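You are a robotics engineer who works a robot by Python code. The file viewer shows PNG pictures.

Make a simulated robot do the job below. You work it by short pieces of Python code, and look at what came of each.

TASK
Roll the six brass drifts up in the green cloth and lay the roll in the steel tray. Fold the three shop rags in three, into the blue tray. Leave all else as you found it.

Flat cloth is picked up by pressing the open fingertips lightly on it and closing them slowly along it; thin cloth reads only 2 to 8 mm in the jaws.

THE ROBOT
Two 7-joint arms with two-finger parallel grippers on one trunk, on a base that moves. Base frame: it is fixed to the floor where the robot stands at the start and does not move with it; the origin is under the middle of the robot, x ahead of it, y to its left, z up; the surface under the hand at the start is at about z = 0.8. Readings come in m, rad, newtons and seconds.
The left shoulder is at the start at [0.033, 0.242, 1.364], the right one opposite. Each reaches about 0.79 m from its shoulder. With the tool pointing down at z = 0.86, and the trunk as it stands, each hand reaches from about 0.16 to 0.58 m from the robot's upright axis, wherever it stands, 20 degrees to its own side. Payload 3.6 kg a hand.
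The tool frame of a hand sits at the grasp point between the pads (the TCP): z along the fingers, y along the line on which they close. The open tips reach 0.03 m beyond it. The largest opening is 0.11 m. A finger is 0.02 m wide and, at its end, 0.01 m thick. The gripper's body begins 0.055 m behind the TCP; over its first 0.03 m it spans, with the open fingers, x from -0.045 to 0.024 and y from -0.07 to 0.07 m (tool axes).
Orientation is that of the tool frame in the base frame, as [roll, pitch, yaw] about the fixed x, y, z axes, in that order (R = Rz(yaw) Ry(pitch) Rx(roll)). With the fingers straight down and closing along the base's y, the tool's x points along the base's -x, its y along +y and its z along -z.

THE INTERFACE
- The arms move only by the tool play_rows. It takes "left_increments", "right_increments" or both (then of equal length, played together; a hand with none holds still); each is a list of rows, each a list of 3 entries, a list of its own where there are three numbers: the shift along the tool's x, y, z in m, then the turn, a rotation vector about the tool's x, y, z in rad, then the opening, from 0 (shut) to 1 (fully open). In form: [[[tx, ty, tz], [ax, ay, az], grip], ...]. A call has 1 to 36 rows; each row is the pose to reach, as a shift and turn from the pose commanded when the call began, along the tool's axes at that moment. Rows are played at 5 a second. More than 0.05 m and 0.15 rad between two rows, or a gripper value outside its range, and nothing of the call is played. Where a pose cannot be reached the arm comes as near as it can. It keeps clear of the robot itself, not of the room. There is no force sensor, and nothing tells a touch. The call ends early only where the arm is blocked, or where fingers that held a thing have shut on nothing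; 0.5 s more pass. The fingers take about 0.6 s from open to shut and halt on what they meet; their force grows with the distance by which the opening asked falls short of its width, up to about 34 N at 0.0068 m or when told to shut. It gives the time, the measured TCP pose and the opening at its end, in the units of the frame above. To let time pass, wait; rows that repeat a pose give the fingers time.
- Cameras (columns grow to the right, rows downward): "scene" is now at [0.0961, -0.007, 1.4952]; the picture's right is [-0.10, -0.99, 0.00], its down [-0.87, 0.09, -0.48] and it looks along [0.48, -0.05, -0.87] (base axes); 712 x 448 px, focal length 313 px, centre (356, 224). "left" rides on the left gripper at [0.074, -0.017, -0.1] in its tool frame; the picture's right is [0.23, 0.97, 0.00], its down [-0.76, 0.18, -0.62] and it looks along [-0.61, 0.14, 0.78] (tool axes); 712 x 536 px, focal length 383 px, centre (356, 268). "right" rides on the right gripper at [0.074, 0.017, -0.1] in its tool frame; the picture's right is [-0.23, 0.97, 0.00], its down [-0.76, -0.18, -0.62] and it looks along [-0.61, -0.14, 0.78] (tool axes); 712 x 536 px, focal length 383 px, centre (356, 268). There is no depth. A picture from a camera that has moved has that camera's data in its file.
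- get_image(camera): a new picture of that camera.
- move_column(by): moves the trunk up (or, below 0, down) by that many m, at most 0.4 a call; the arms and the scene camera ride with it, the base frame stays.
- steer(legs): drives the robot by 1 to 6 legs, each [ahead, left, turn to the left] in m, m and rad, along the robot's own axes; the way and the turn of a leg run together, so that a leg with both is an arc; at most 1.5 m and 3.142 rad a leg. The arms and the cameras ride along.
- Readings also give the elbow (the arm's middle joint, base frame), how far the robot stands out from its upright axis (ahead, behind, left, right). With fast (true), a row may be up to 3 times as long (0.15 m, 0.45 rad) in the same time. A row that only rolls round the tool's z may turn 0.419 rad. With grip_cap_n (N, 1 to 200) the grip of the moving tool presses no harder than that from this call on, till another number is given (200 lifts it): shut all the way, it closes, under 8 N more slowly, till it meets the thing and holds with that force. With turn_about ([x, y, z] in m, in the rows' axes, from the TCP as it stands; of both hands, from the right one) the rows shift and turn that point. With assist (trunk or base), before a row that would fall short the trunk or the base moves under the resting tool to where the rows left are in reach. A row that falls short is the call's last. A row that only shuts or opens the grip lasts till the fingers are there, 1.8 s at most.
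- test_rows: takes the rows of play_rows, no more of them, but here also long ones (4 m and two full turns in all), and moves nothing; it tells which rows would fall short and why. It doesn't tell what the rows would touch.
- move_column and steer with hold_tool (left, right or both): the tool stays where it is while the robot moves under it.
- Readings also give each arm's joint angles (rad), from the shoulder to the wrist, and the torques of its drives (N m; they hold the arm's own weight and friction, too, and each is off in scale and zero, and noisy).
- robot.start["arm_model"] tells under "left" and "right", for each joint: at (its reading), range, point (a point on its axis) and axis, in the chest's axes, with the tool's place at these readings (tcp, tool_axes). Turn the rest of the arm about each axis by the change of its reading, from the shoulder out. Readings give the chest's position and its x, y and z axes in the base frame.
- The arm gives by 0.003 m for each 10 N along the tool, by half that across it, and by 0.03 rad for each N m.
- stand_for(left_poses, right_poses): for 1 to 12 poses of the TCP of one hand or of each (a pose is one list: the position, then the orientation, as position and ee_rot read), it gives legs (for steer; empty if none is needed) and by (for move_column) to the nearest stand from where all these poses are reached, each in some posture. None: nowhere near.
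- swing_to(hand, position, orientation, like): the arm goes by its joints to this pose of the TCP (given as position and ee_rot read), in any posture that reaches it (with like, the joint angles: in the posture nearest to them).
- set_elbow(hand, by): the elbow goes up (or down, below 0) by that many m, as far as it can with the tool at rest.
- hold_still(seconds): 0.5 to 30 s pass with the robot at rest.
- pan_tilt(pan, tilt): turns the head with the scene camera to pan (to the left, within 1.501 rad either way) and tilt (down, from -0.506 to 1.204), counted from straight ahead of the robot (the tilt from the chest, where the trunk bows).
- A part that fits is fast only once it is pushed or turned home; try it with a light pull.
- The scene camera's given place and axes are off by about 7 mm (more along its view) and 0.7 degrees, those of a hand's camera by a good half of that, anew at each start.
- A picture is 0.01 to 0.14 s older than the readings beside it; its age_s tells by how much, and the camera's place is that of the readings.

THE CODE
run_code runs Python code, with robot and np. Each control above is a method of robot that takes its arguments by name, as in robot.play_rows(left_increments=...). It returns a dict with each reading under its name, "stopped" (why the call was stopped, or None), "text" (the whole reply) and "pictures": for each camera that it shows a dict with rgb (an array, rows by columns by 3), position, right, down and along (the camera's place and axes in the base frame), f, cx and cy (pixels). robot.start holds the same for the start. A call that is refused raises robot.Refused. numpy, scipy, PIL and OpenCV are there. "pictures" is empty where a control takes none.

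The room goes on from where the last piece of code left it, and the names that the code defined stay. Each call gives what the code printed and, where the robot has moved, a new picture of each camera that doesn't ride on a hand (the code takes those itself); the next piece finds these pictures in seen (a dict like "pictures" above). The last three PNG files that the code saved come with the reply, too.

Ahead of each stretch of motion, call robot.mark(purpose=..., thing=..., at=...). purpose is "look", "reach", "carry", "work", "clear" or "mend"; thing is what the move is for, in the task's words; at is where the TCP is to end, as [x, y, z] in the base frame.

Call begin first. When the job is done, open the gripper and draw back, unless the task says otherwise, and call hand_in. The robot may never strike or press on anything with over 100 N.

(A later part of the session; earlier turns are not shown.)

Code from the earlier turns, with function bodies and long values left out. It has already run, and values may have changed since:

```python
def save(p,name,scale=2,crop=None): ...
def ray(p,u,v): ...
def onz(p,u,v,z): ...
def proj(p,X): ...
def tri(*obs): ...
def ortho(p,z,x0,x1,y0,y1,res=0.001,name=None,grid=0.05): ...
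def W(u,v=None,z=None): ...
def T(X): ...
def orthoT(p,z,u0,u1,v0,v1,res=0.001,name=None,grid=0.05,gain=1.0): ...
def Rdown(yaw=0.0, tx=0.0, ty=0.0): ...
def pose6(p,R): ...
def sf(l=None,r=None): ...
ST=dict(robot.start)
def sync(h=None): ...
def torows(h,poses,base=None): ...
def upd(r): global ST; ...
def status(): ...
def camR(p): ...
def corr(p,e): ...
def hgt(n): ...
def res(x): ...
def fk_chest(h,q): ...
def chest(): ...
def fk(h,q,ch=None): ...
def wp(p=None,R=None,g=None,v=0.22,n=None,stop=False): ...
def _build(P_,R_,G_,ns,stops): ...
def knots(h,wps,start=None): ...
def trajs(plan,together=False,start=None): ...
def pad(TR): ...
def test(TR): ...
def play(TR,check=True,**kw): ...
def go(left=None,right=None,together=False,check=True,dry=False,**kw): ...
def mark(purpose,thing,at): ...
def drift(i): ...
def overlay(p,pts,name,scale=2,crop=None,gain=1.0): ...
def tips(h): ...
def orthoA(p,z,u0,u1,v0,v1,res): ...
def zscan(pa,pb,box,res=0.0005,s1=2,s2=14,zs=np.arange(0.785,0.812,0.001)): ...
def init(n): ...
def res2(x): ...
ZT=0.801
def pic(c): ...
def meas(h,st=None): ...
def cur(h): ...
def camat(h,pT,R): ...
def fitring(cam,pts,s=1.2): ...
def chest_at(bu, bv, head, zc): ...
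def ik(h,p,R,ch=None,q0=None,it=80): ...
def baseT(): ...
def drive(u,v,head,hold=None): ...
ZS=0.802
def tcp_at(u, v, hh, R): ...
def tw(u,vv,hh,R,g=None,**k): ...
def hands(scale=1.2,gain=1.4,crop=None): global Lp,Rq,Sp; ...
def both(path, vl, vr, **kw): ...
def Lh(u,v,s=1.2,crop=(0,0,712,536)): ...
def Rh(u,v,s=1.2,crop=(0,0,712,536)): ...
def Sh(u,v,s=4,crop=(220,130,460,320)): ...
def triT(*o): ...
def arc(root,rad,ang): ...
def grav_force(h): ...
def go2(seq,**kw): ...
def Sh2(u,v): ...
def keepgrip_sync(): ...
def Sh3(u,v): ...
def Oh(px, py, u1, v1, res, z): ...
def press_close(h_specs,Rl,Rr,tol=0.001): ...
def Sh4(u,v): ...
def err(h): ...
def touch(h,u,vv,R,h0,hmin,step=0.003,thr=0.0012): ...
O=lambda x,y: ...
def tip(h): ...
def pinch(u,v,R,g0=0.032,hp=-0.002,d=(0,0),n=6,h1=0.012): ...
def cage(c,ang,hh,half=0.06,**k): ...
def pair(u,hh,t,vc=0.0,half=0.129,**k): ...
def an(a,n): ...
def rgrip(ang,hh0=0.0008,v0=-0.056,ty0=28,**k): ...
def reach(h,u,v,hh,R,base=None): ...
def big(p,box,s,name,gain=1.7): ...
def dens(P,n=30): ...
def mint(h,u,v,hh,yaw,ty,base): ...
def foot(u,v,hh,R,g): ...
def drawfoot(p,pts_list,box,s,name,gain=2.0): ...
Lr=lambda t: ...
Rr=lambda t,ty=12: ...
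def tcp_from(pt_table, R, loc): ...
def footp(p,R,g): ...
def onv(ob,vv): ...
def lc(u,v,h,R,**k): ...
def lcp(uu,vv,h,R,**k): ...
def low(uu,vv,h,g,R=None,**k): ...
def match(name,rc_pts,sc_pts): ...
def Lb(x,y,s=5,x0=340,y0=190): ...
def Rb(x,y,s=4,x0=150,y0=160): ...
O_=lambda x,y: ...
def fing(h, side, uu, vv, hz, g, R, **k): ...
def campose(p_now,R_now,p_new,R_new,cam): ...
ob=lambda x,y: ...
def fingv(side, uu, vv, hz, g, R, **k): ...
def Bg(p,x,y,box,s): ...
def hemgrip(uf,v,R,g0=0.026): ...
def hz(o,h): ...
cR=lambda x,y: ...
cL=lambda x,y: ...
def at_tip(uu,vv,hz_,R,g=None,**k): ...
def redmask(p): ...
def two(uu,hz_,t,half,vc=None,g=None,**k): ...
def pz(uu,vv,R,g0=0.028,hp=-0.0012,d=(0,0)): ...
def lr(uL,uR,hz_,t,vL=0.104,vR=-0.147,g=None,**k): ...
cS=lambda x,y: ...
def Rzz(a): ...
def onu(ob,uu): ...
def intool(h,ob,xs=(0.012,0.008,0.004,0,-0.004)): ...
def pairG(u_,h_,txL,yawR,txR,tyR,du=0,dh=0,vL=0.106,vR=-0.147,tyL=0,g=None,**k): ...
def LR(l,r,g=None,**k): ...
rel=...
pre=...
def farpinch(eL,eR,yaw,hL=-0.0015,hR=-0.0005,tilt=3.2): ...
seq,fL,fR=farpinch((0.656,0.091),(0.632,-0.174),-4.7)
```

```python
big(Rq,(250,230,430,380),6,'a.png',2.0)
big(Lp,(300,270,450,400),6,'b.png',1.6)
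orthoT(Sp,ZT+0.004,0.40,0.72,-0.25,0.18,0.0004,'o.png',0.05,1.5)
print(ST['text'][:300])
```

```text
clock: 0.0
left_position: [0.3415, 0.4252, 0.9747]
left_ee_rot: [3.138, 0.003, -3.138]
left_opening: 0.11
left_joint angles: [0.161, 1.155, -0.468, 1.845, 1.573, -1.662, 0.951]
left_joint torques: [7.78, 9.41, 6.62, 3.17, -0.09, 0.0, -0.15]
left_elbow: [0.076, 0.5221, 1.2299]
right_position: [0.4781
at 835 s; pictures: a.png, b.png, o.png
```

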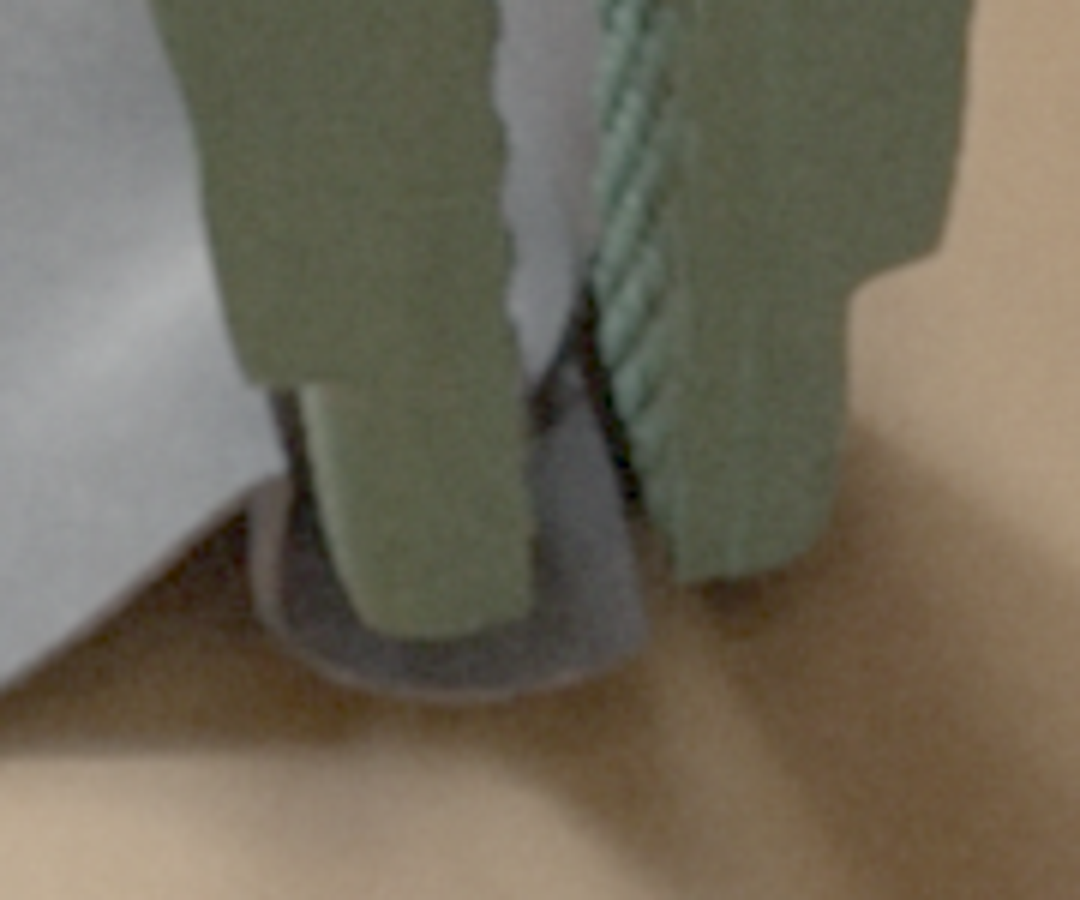

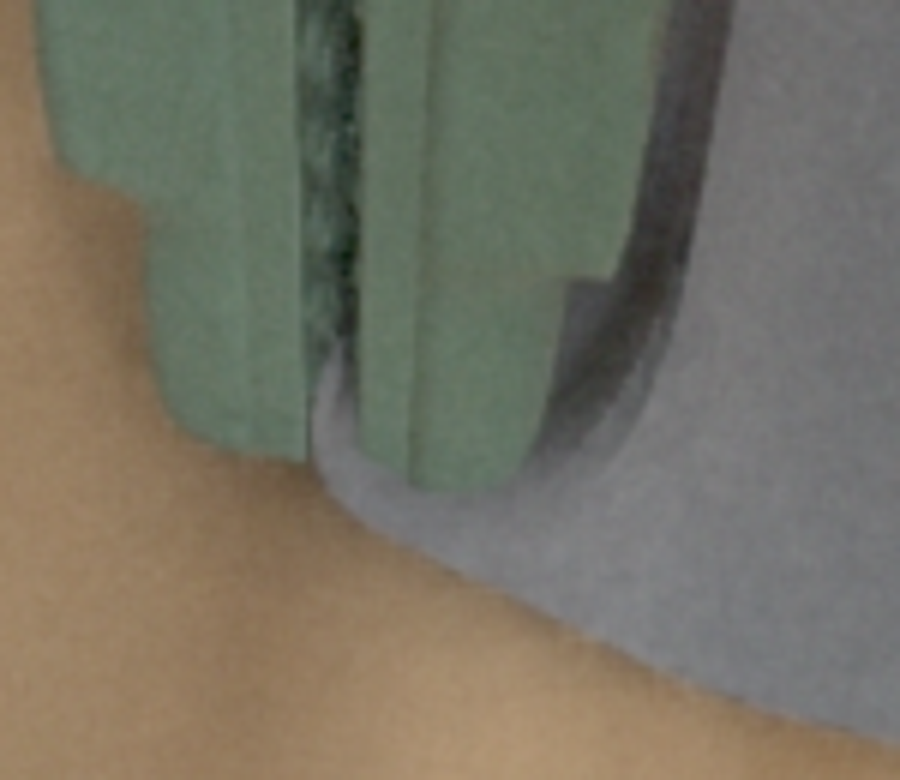

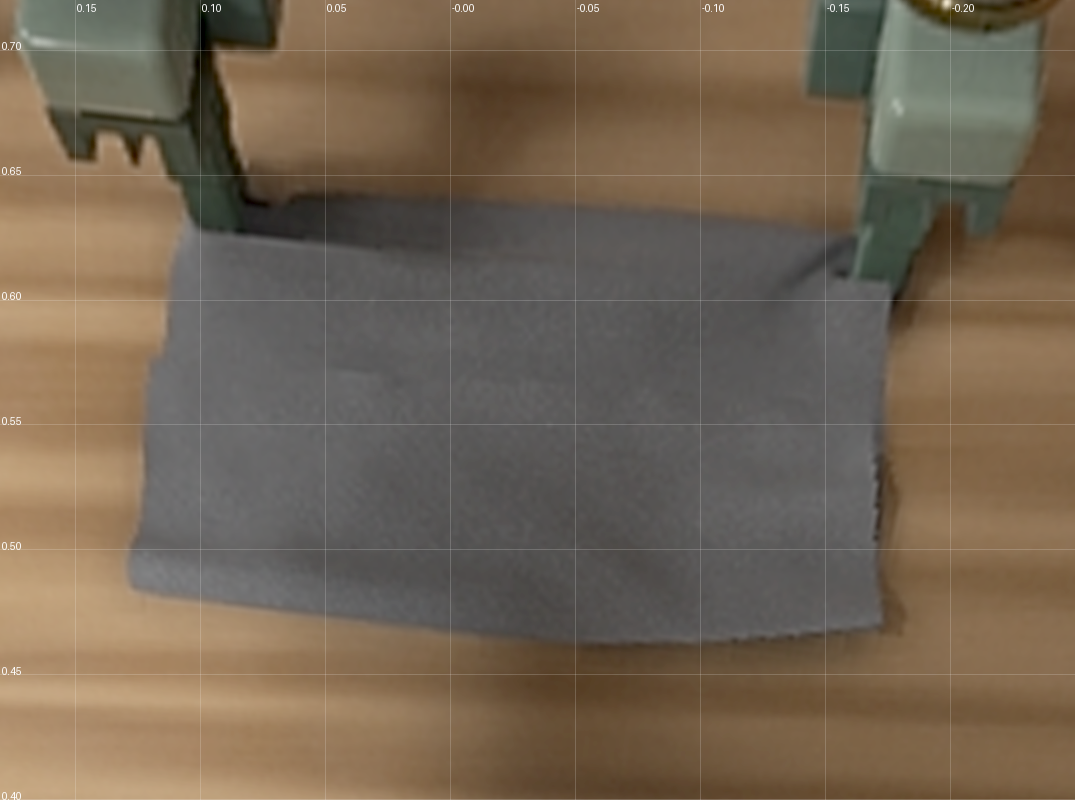

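```python
mark('work','grey rag, second fold',(0.64,0.092,ZS+0.045))
go2([LR((0.640,0.092,0.012,-94.7,2,0),(0.617,-0.172,0.014,85.3,2,0),0,n=4,stop=True)])
hands(); status()
big(Rq,(250,230,430,380),6,'a.png',2.0)
```

```text
left T [0.6415 0.0931 0.8442] open 0.002 err [0.5 1.1 0.3] ang 0.006 q [1.033, 0.387, -1.082, 1.374, 1.635, -2.014, -0.159]
right T [ 0.6181 -0.1716  0.8465] open 0.002 err [0.  0.4 0.5] ang 0.002 q [1.108, 0.435, -1.251, 1.456, 1.689, -1.916, 0.058]
base T [ 0.123 -0.042] head -0.8 chest [ 0.166 -0.04   1.214] t 836.4
at 836 s; pictures: scene, h.png, a.png
```

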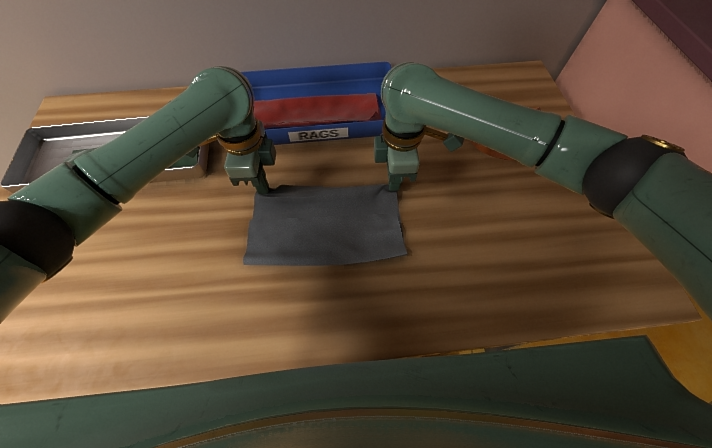

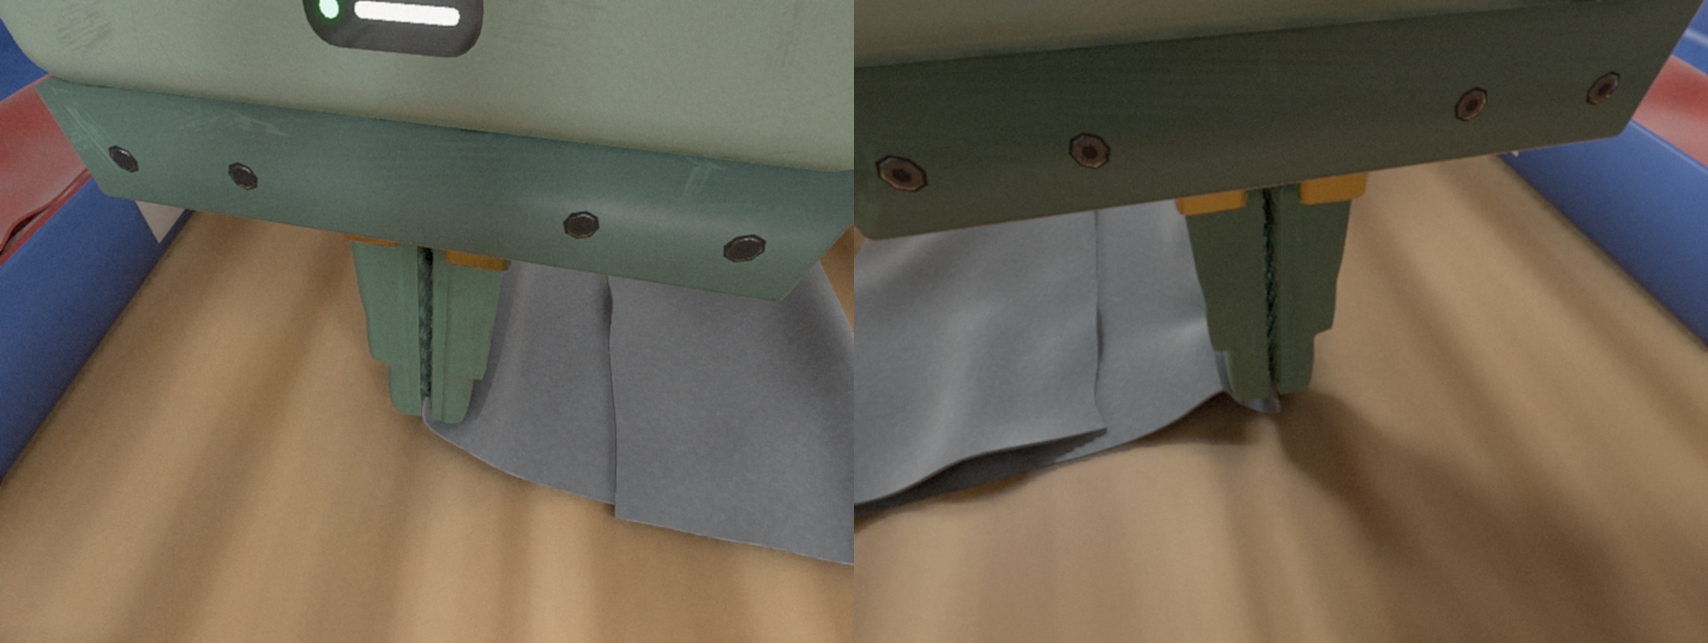

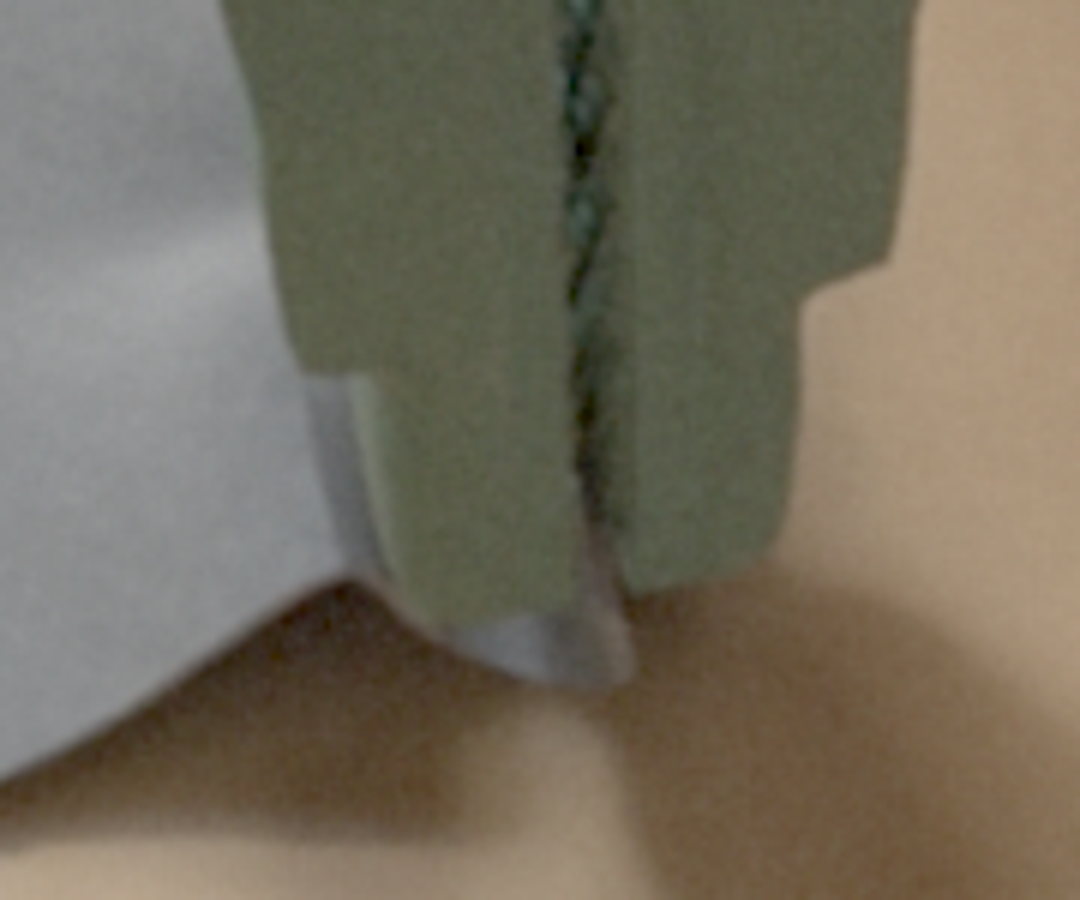

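```python
print('flapL',hz(Lh(616,516),0.003),'flapR',hz(Rh(1105,430),0.005))
f2=[LR((0.636,0.093,0.038,-95,0,0),(0.612,-0.171,0.038,85,0,0),v=0.1),
    LR((0.607,0.097,0.066,-95,-3,0),(0.584,-0.167,0.064,85,-3,0),v=0.1),
    LR((0.562,0.103,0.073,-95,-6,0),(0.540,-0.161,0.071,85,-6,0),v=0.1),
    LR((0.520,0.108,0.051,-95,-10,0),(0.499,-0.156,0.050,85,-10,0),v=0.1),
    LR((0.497,0.111,0.015,-95,-12,0),(0.477,-0.154,0.018,85,-12,0),v=0.07,stop=True)]
mark('work','grey rag, second fold',(0.497,0.111,ZS+0.045))
go2(f2)
hands(); status()
orthoT(Sp,ZT+0.008,0.40,0.72,-0.25,0.18,0.0004,'o.png',0.05,1.5)
```

```text
flapL [0.5809 0.1214] flapR [ 0.563  -0.1691]
left T [0.4902 0.1113 0.846 ] open 0.002 err [-0.5  0.3 -0.3] ang 0.002 q [0.785, 0.73, -1.216, 2.19, 1.321, -1.991, 0.29]
right T [ 0.4709 -0.1534  0.8503] open 0.002 err [0.1 0.6 1. ] ang 0.007 q [0.965, 0.623, -1.45, 2.182, 1.356, -1.984, 0.642]
base T [ 0.123 -0.042] head -0.8 chest [ 0.166 -0.04   1.214] t 839.9
at 840 s; pictures: scene, h.png, o.png
```

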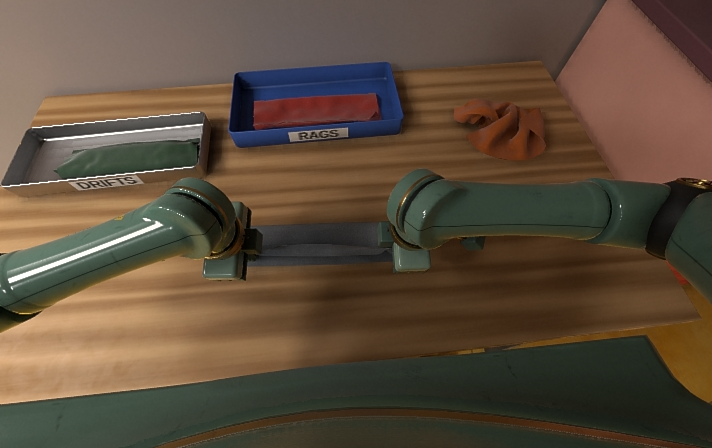

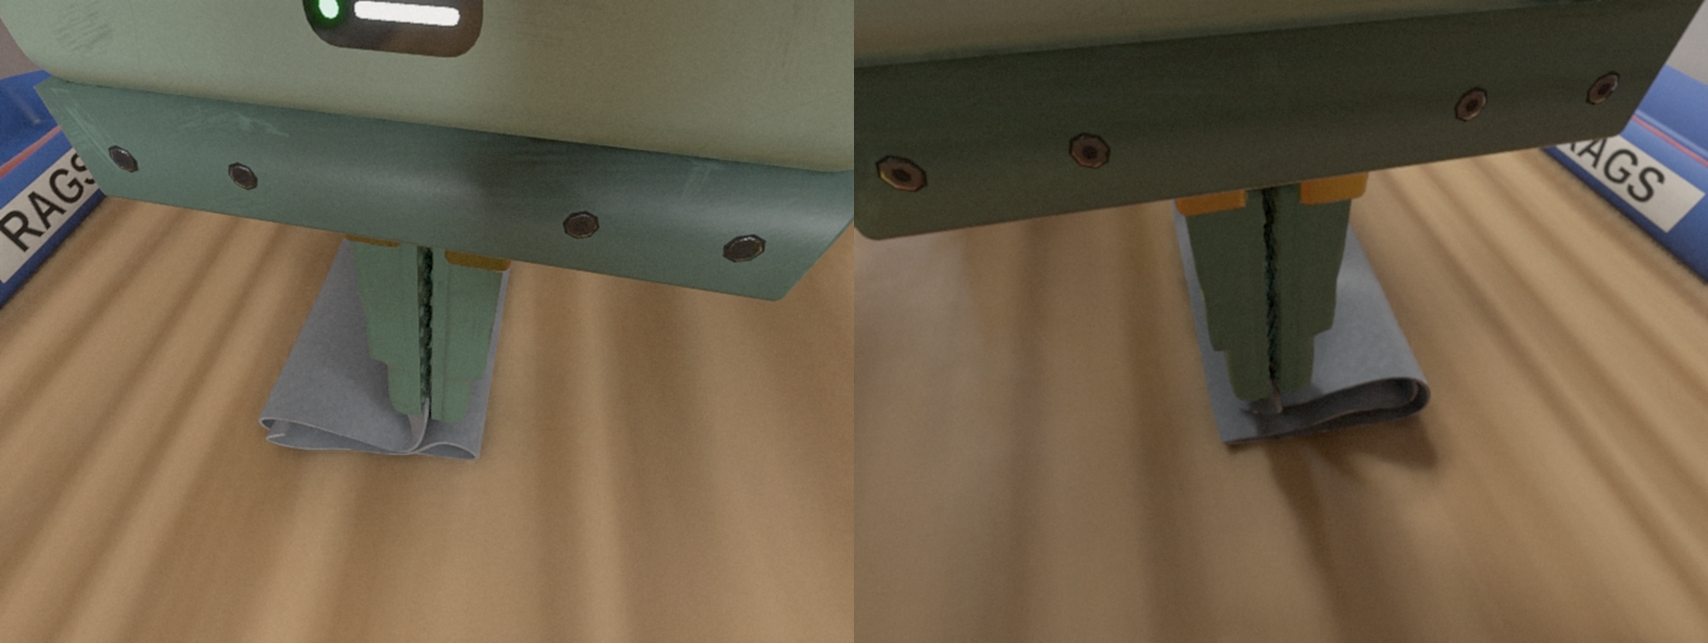

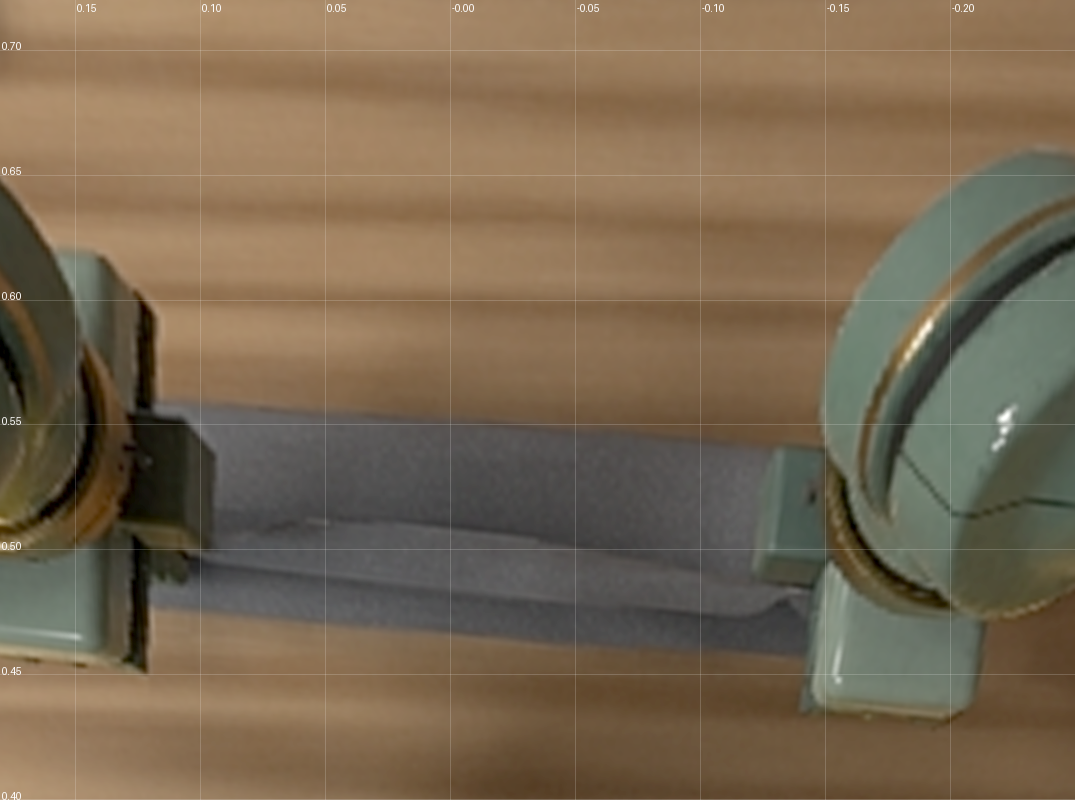

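```python
big(Lp,(200,290,430,410),6,'a.png',1.6)
big(Rq,(280,270,510,390),6,'b.png',2.2)
for n_,o in (('Lfar',Lh(262,428)),('Lnear',Lh(479,458)),('Lflapedge',Lh(283,435)),('Rfar',Rh(1429,398)),('Rnear',Rh(1226,443))):
    print(n_,hz(o,0.003),hz(o,0.008))
```

```text
Lfar [0.5646 0.1213] [0.5609 0.1237]
Lnear [0.4823 0.1286] [0.4815 0.1307]
Lflapedge [0.5548 0.1237] [0.5515 0.126 ]
Rfar [ 0.5409 -0.1659] [ 0.5369 -0.1682]
Rnear [ 0.4621 -0.1669] [ 0.461  -0.1692]
at 840 s; pictures: a.png, b.png
```

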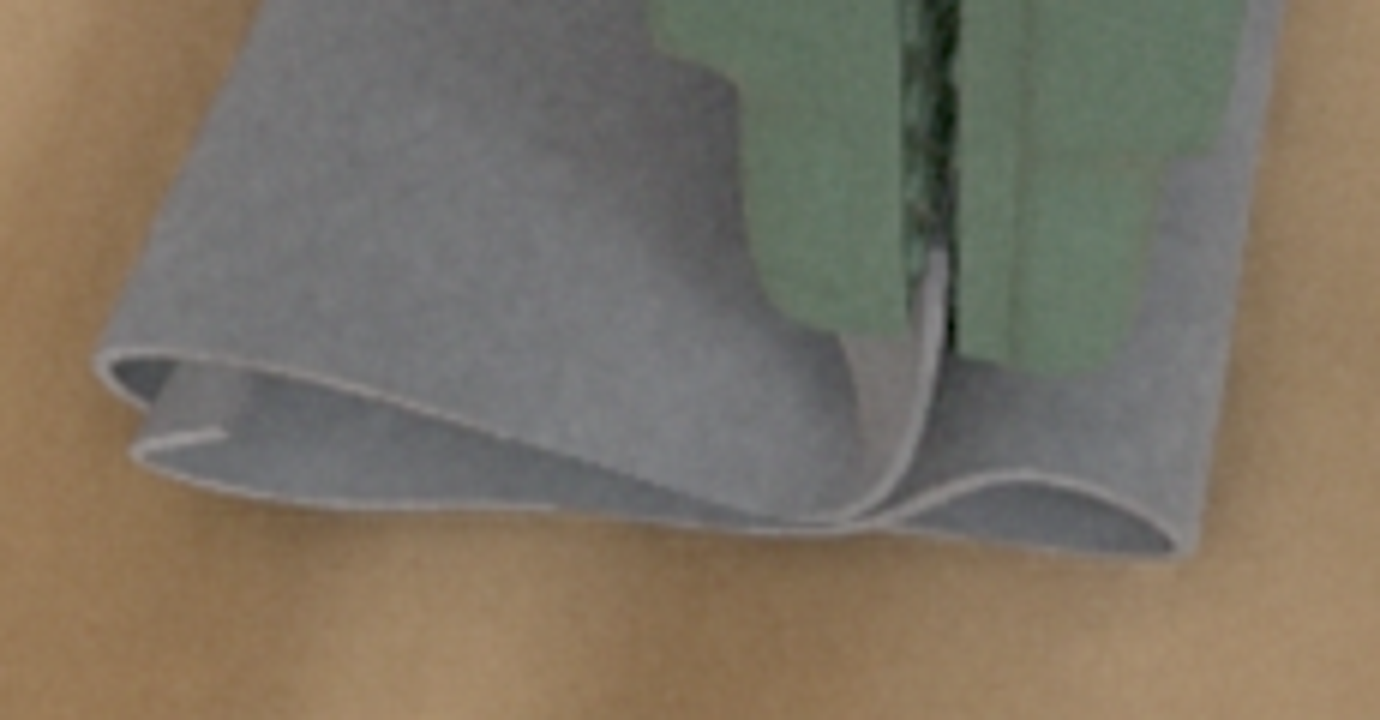

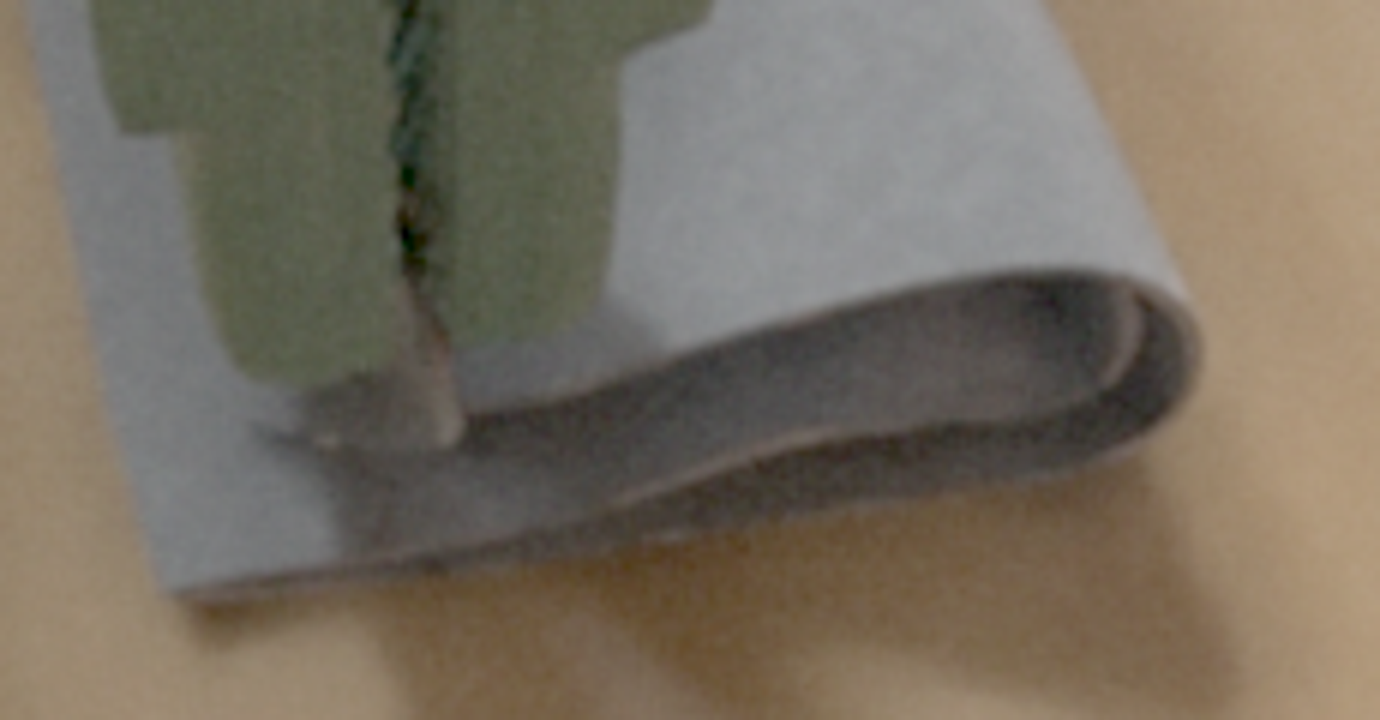

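```python
f2=[LR((0.53,0.108,0.05,-95,-10,0),(0.511,-0.157,0.052,85,-10,0),v=0.1),
    LR((0.567,0.104,0.060,-95,-8,0),(0.550,-0.161,0.061,85,-8,0),v=0.08),
    LR((0.550,0.106,0.040,-95,-12,0),(0.533,-0.159,0.042,85,-12,0),v=0.06),
    LR((0.529,0.108,0.023,-95,-16,0),(0.512,-0.157,0.026,85,-16,0),v=0.06),
    LR((0.513,0.110,0.012,-95,-18,0),(0.496,-0.155,0.016,85,-18,0),v=0.05,stop=True)]
mark('mend','grey rag, second fold',(0.513,0.110,ZS+0.042))
go2(f2)
hands(); status()
big(Lp,(200,290,430,410),6,'a.png',1.6)
big(Rq,(280,270,510,390),6,'b.png',2.2)
```

```text
left T [0.5028 0.1096 0.8422] open 0.002 err [-0.9 -0.4 -0.3] ang 0.004 q [0.742, 0.723, -1.206, 2.192, 1.161, -1.946, 0.255]
right T [ 0.4866 -0.1547  0.8471] open 0.002 err [-0.1  0.3  0.6] ang 0.006 q [0.942, 0.628, -1.456, 2.178, 1.208, -1.953, 0.618]
base T [ 0.123 -0.042] head -0.8 chest [ 0.166 -0.04   1.213] t 843.5
at 844 s; pictures: scene, h.png, a.png, b.png
```

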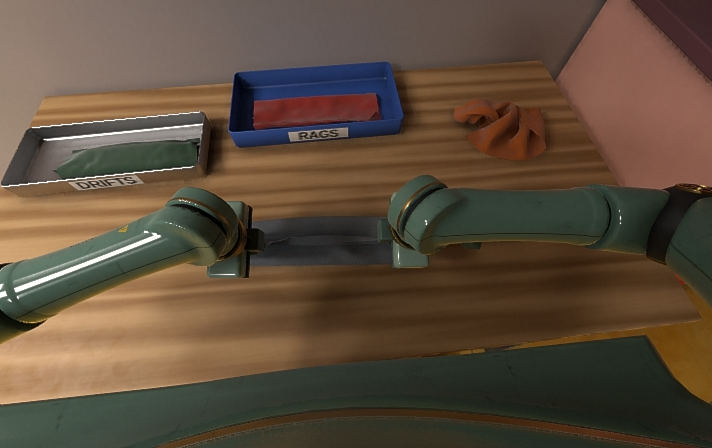

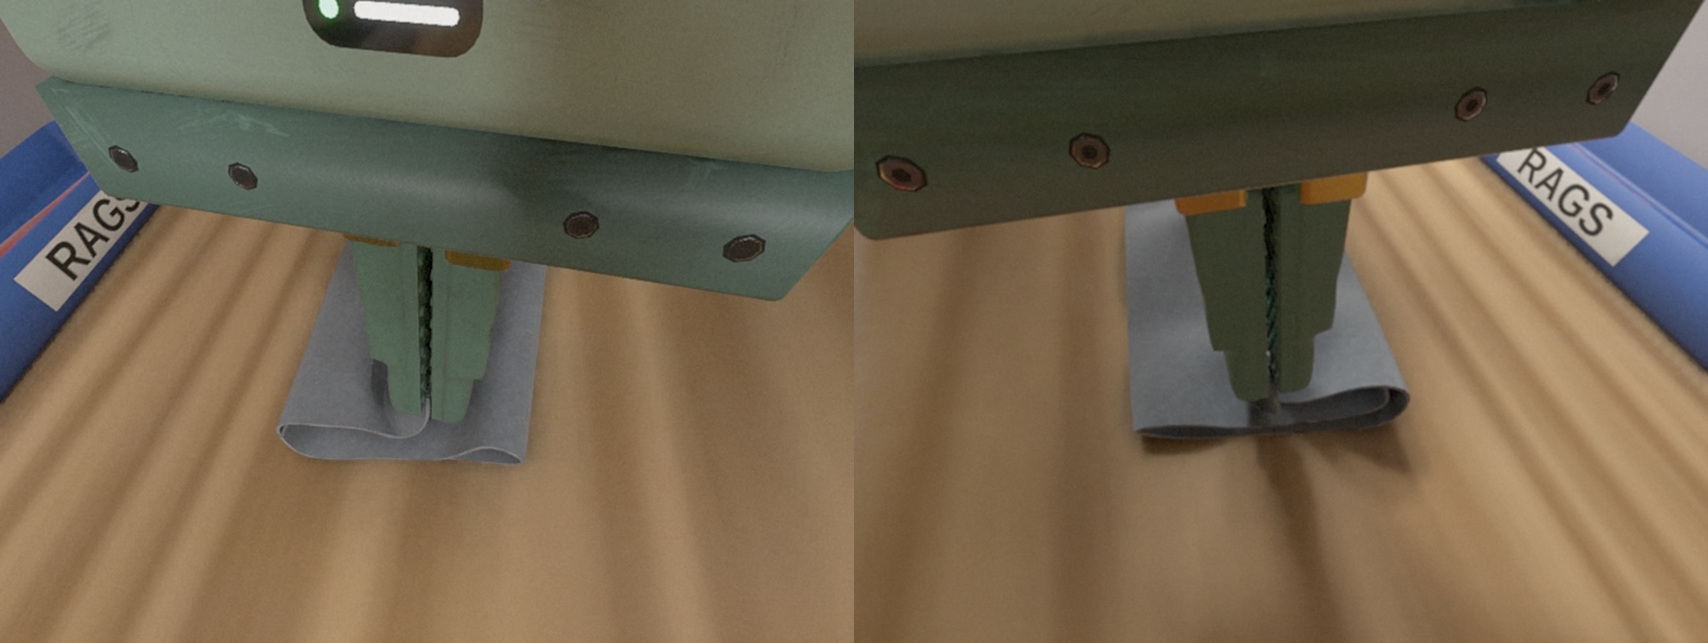

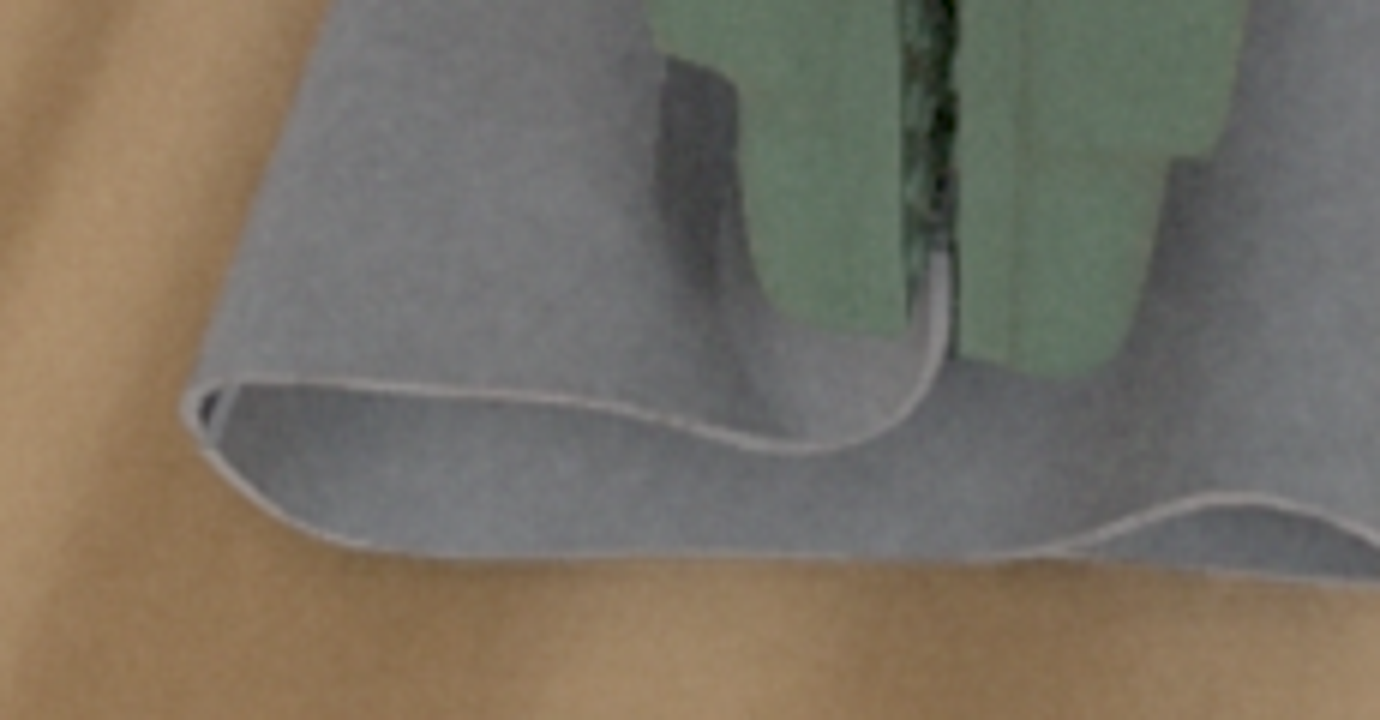

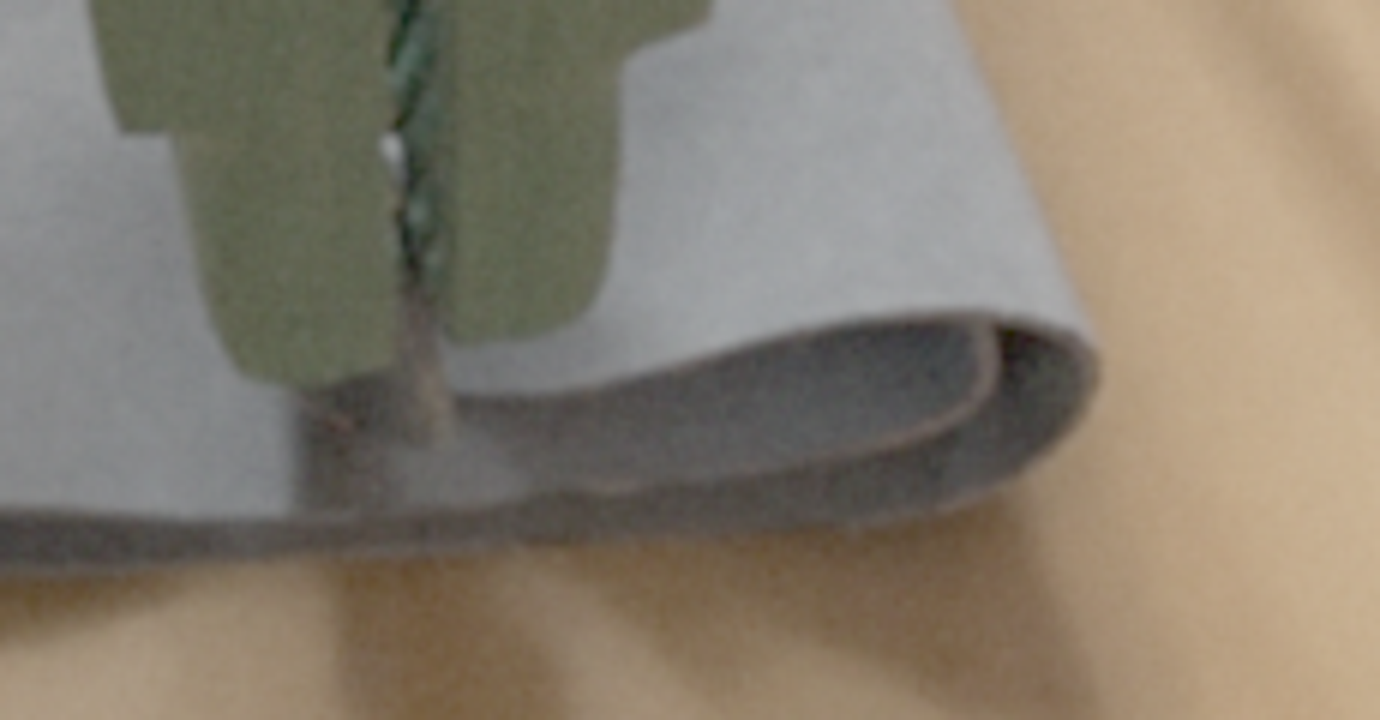

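```python
for n_,o in (('Lfar',Lh(277,430)),('Lnear',Lh(526,461)),('Lnear2',Lh(538,340)),('Rfar',Rh(1410,396)),('Rnear',Rh(1134,432)),('Rnear2',Rh(1127,300))):
    print(n_,hz(o,0.003),hz(o,0.008),hz(o,0.012))
orthoT(Sp,ZT+0.006,0.40,0.72,-0.25,0.18,0.0004,'o.png',0.05,1.5)
```

```text
Lfar [0.5775 0.1186] [0.5732 0.1212] [0.5698 0.1233]
Lnear [0.4836 0.1301] [0.4829 0.1322] [0.4822 0.1339]
Lnear2 [0.4797 0.0851] [0.4791 0.0889] [0.4786 0.092 ]
Rfar [ 0.5579 -0.1621] [ 0.5533 -0.1648] [ 0.5495 -0.1669]
Rnear [ 0.4556 -0.1617] [ 0.455  -0.1644] [ 0.4545 -0.1666]
Rnear2 [ 0.4592 -0.1081] [ 0.4584 -0.1129] [ 0.4577 -0.1168]
at 844 s; pictures: o.png
```

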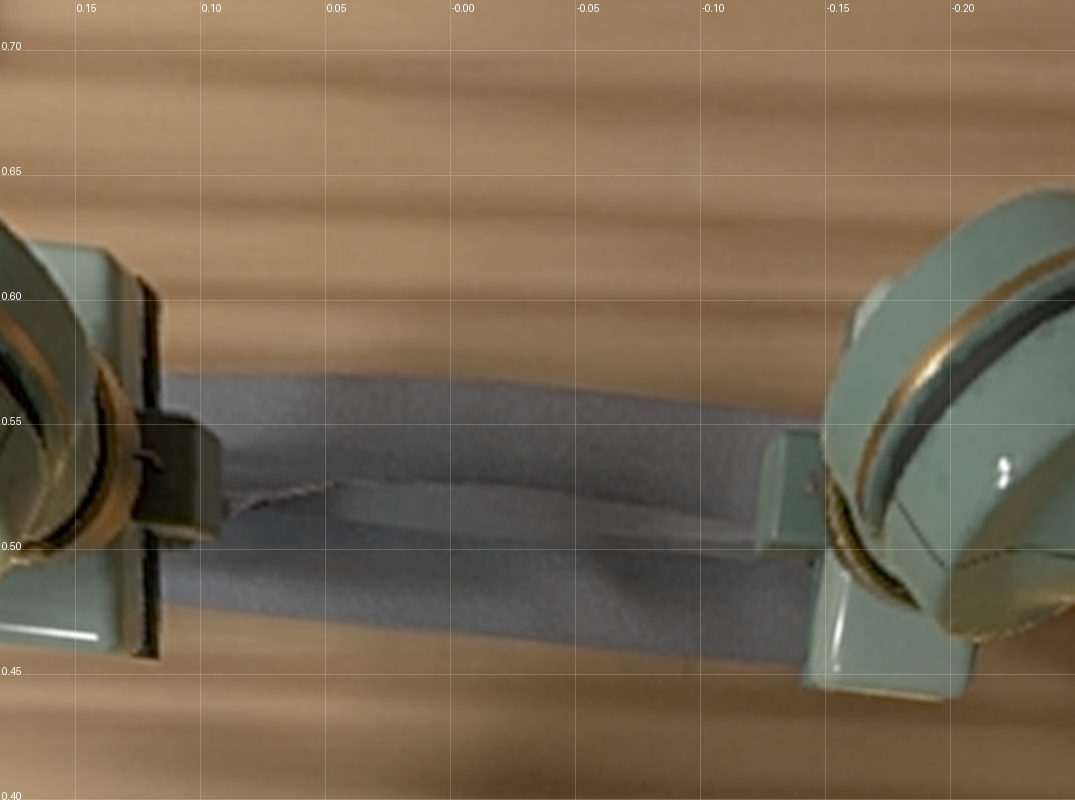

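```python
def FP(side,l,r,g,**k):
    return fing('left',side,*l[:3],g,Rdown(*l[3:]),**k),fing('right',side,*r[:3],g,Rdown(*r[3:]),**k)
seq=[FP(1,(0.509,0.110,0.013,-95,-18,0),(0.491,-0.155,0.017,85,-18,0),0.004,n=1),
     FP(1,(0.503,0.110,0.019,-95,-15,0),(0.484,-0.155,0.022,85,-15,0),0.028,n=3),
     FP(1,(0.505,0.10,0.04,-95,-10,0),(0.485,-0.143,0.04,85,-10,0),0.038,n=3),
     FP(1,(0.510,0.083,0.04,-95.5,-8,0),(0.489,-0.122,0.04,84.5,-8,0),0.04,n=3,stop=True)]
mark('clear','grey rag, second fold',(0.49,0.083,ZS+0.07))
go2(seq)
hands(); status()
big(Lp,(200,270,520,450),4.5,'a.png',1.6)
big(Rq,(200,250,520,430),4.5,'b.png',2.0)
orthoT(Sp,ZT+0.006,0.40,0.72,-0.25,0.18,0.0004,'o.png',0.05,1.5)
```

```text
left T [0.4853 0.0853 0.8688] open 0.041 err [-0.8  0.4 -0.1] ang 0.007 q [0.867, 0.641, -1.227, 2.185, 1.531, -2.154, 0.429]
right T [ 0.4652 -0.1199  0.8692] open 0.041 err [0.1 0.1 0.3] ang 0.008 q [1.019, 0.506, -1.44, 2.15, 1.536, -2.107, 0.773]
base T [ 0.123 -0.042] head -0.8 chest [ 0.166 -0.04   1.214] t 846.1
at 846 s; pictures: scene, a.png, b.png, o.png
```

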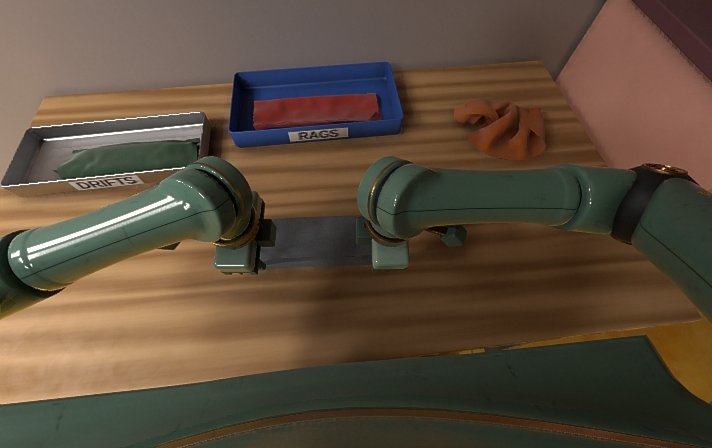

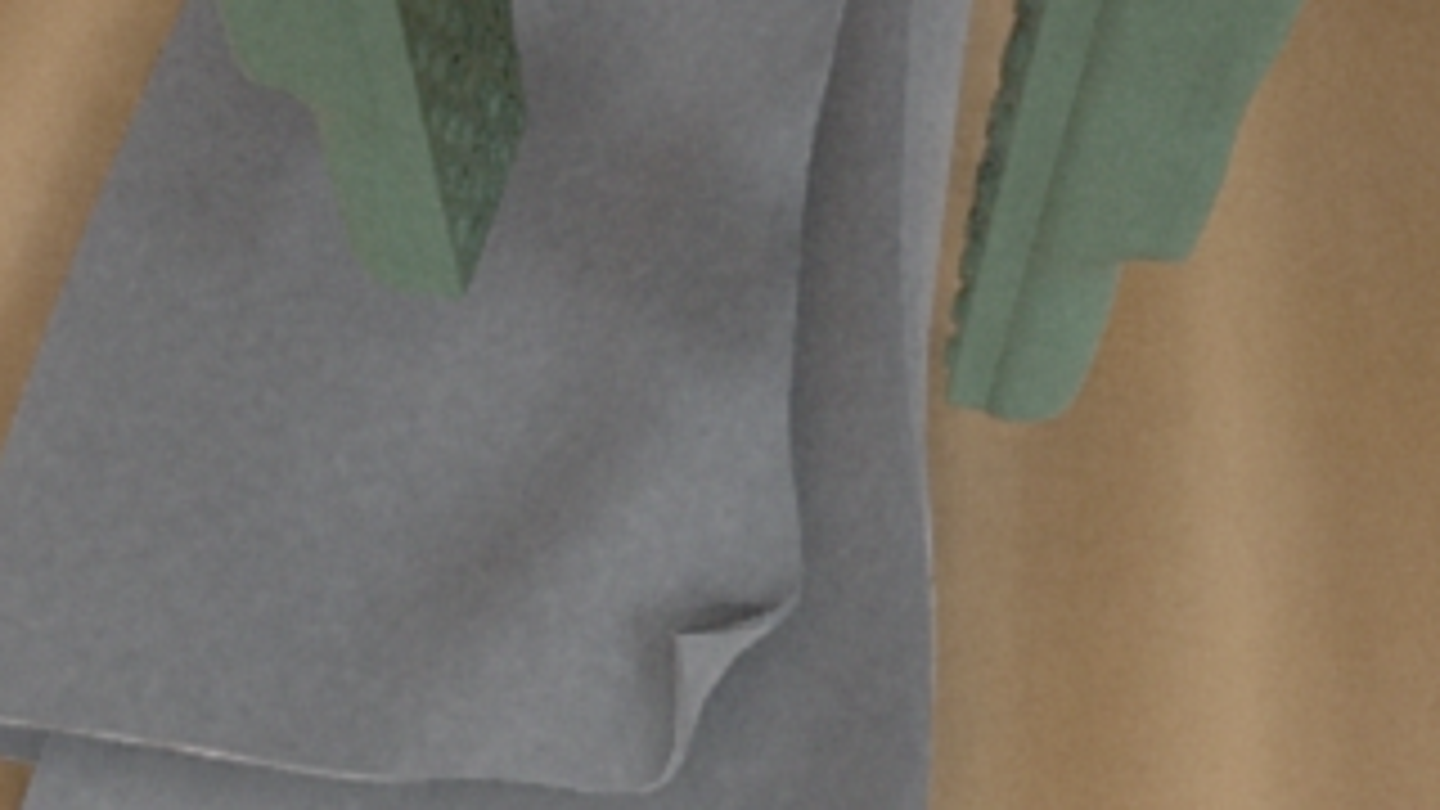

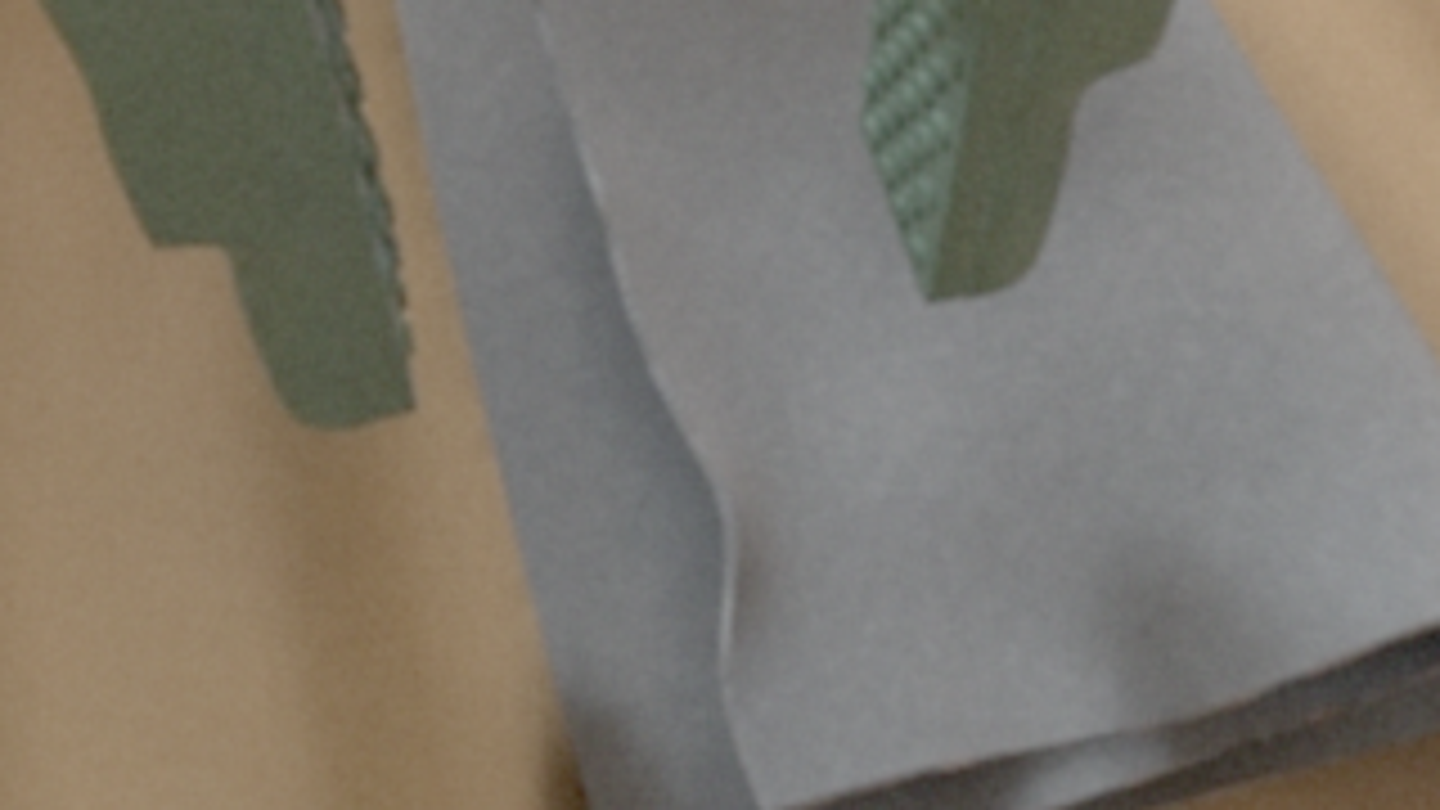

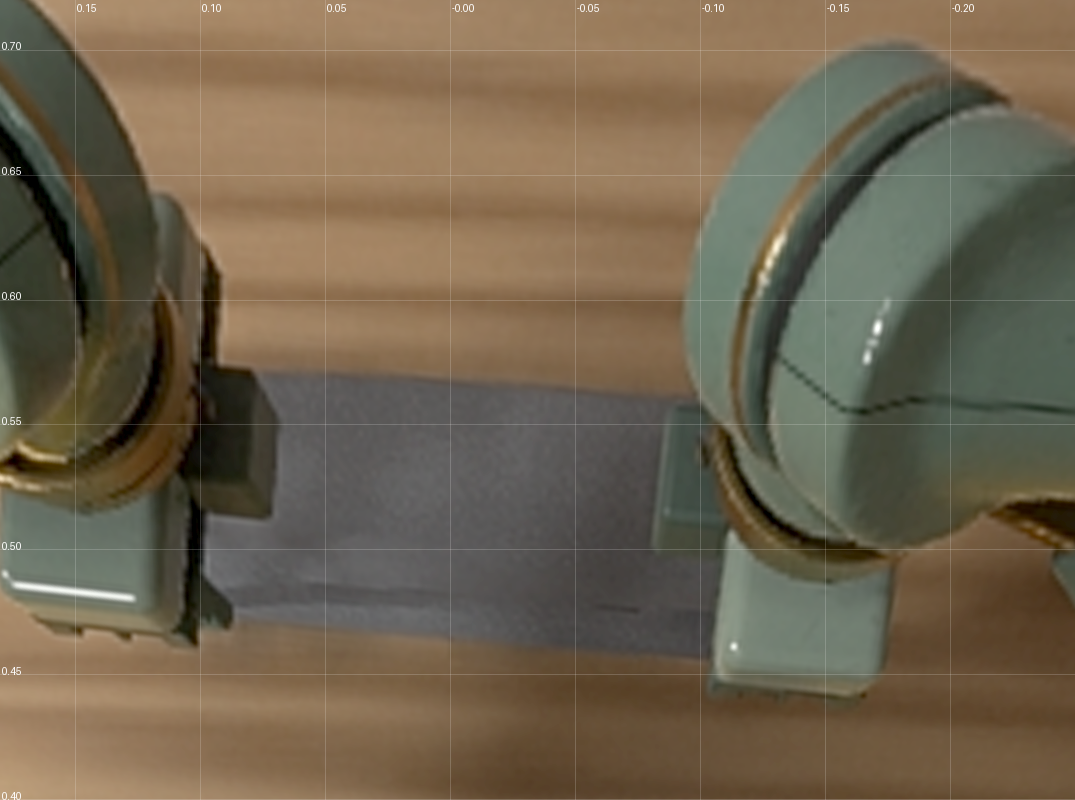

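```python
bL=(200,270,520,450); bR=(200,250,520,430)
for n_,o in (('Lnear',Bg(Lp,928,450,bL,4.5)),('Lnear',Bg(Lp,935,750,bL,4.5)),('Ltop',Bg(Lp,790,430,bL,4.5)),('Lend',Bg(Lp,500,778,bL,4.5)),('Lear',Bg(Lp,678,635,bL,4.5)),
             ('Rnear',Bg(Rq,500,470,bR,4.5)),('Rnear',Bg(Rq,560,700,bR,4.5)),('Rtop',Bg(Rq,690,440,bR,4.5)),('Rtop',Bg(Rq,722,650,bR,4.5)),('Rend',Bg(Rq,770,805,bR,4.5))):
    print(n_,hz(o,0.004),hz(o,0.008))
```

```text
Lnear [0.4738 0.0881] [0.4735 0.0899]
Lnear [0.4718 0.1168] [0.4716 0.1179]
Ltop [0.488  0.0869] [0.4874 0.0887]
Lend [0.5115 0.1229] [0.5103 0.1238]
Lear [0.4967 0.1085] [0.4959 0.1098]
Rnear [ 0.4589 -0.1182] [ 0.4582 -0.1201]
Rnear [ 0.4586 -0.1417] [ 0.4579 -0.1431]
Rtop [ 0.4783 -0.1196] [ 0.4771 -0.1216]
Rtop [ 0.4744 -0.1412] [ 0.4733 -0.1426]
Rend [ 0.474  -0.1556] [ 0.4729 -0.1567]
at 846 s; pictures: none, as the robot has not moved
```

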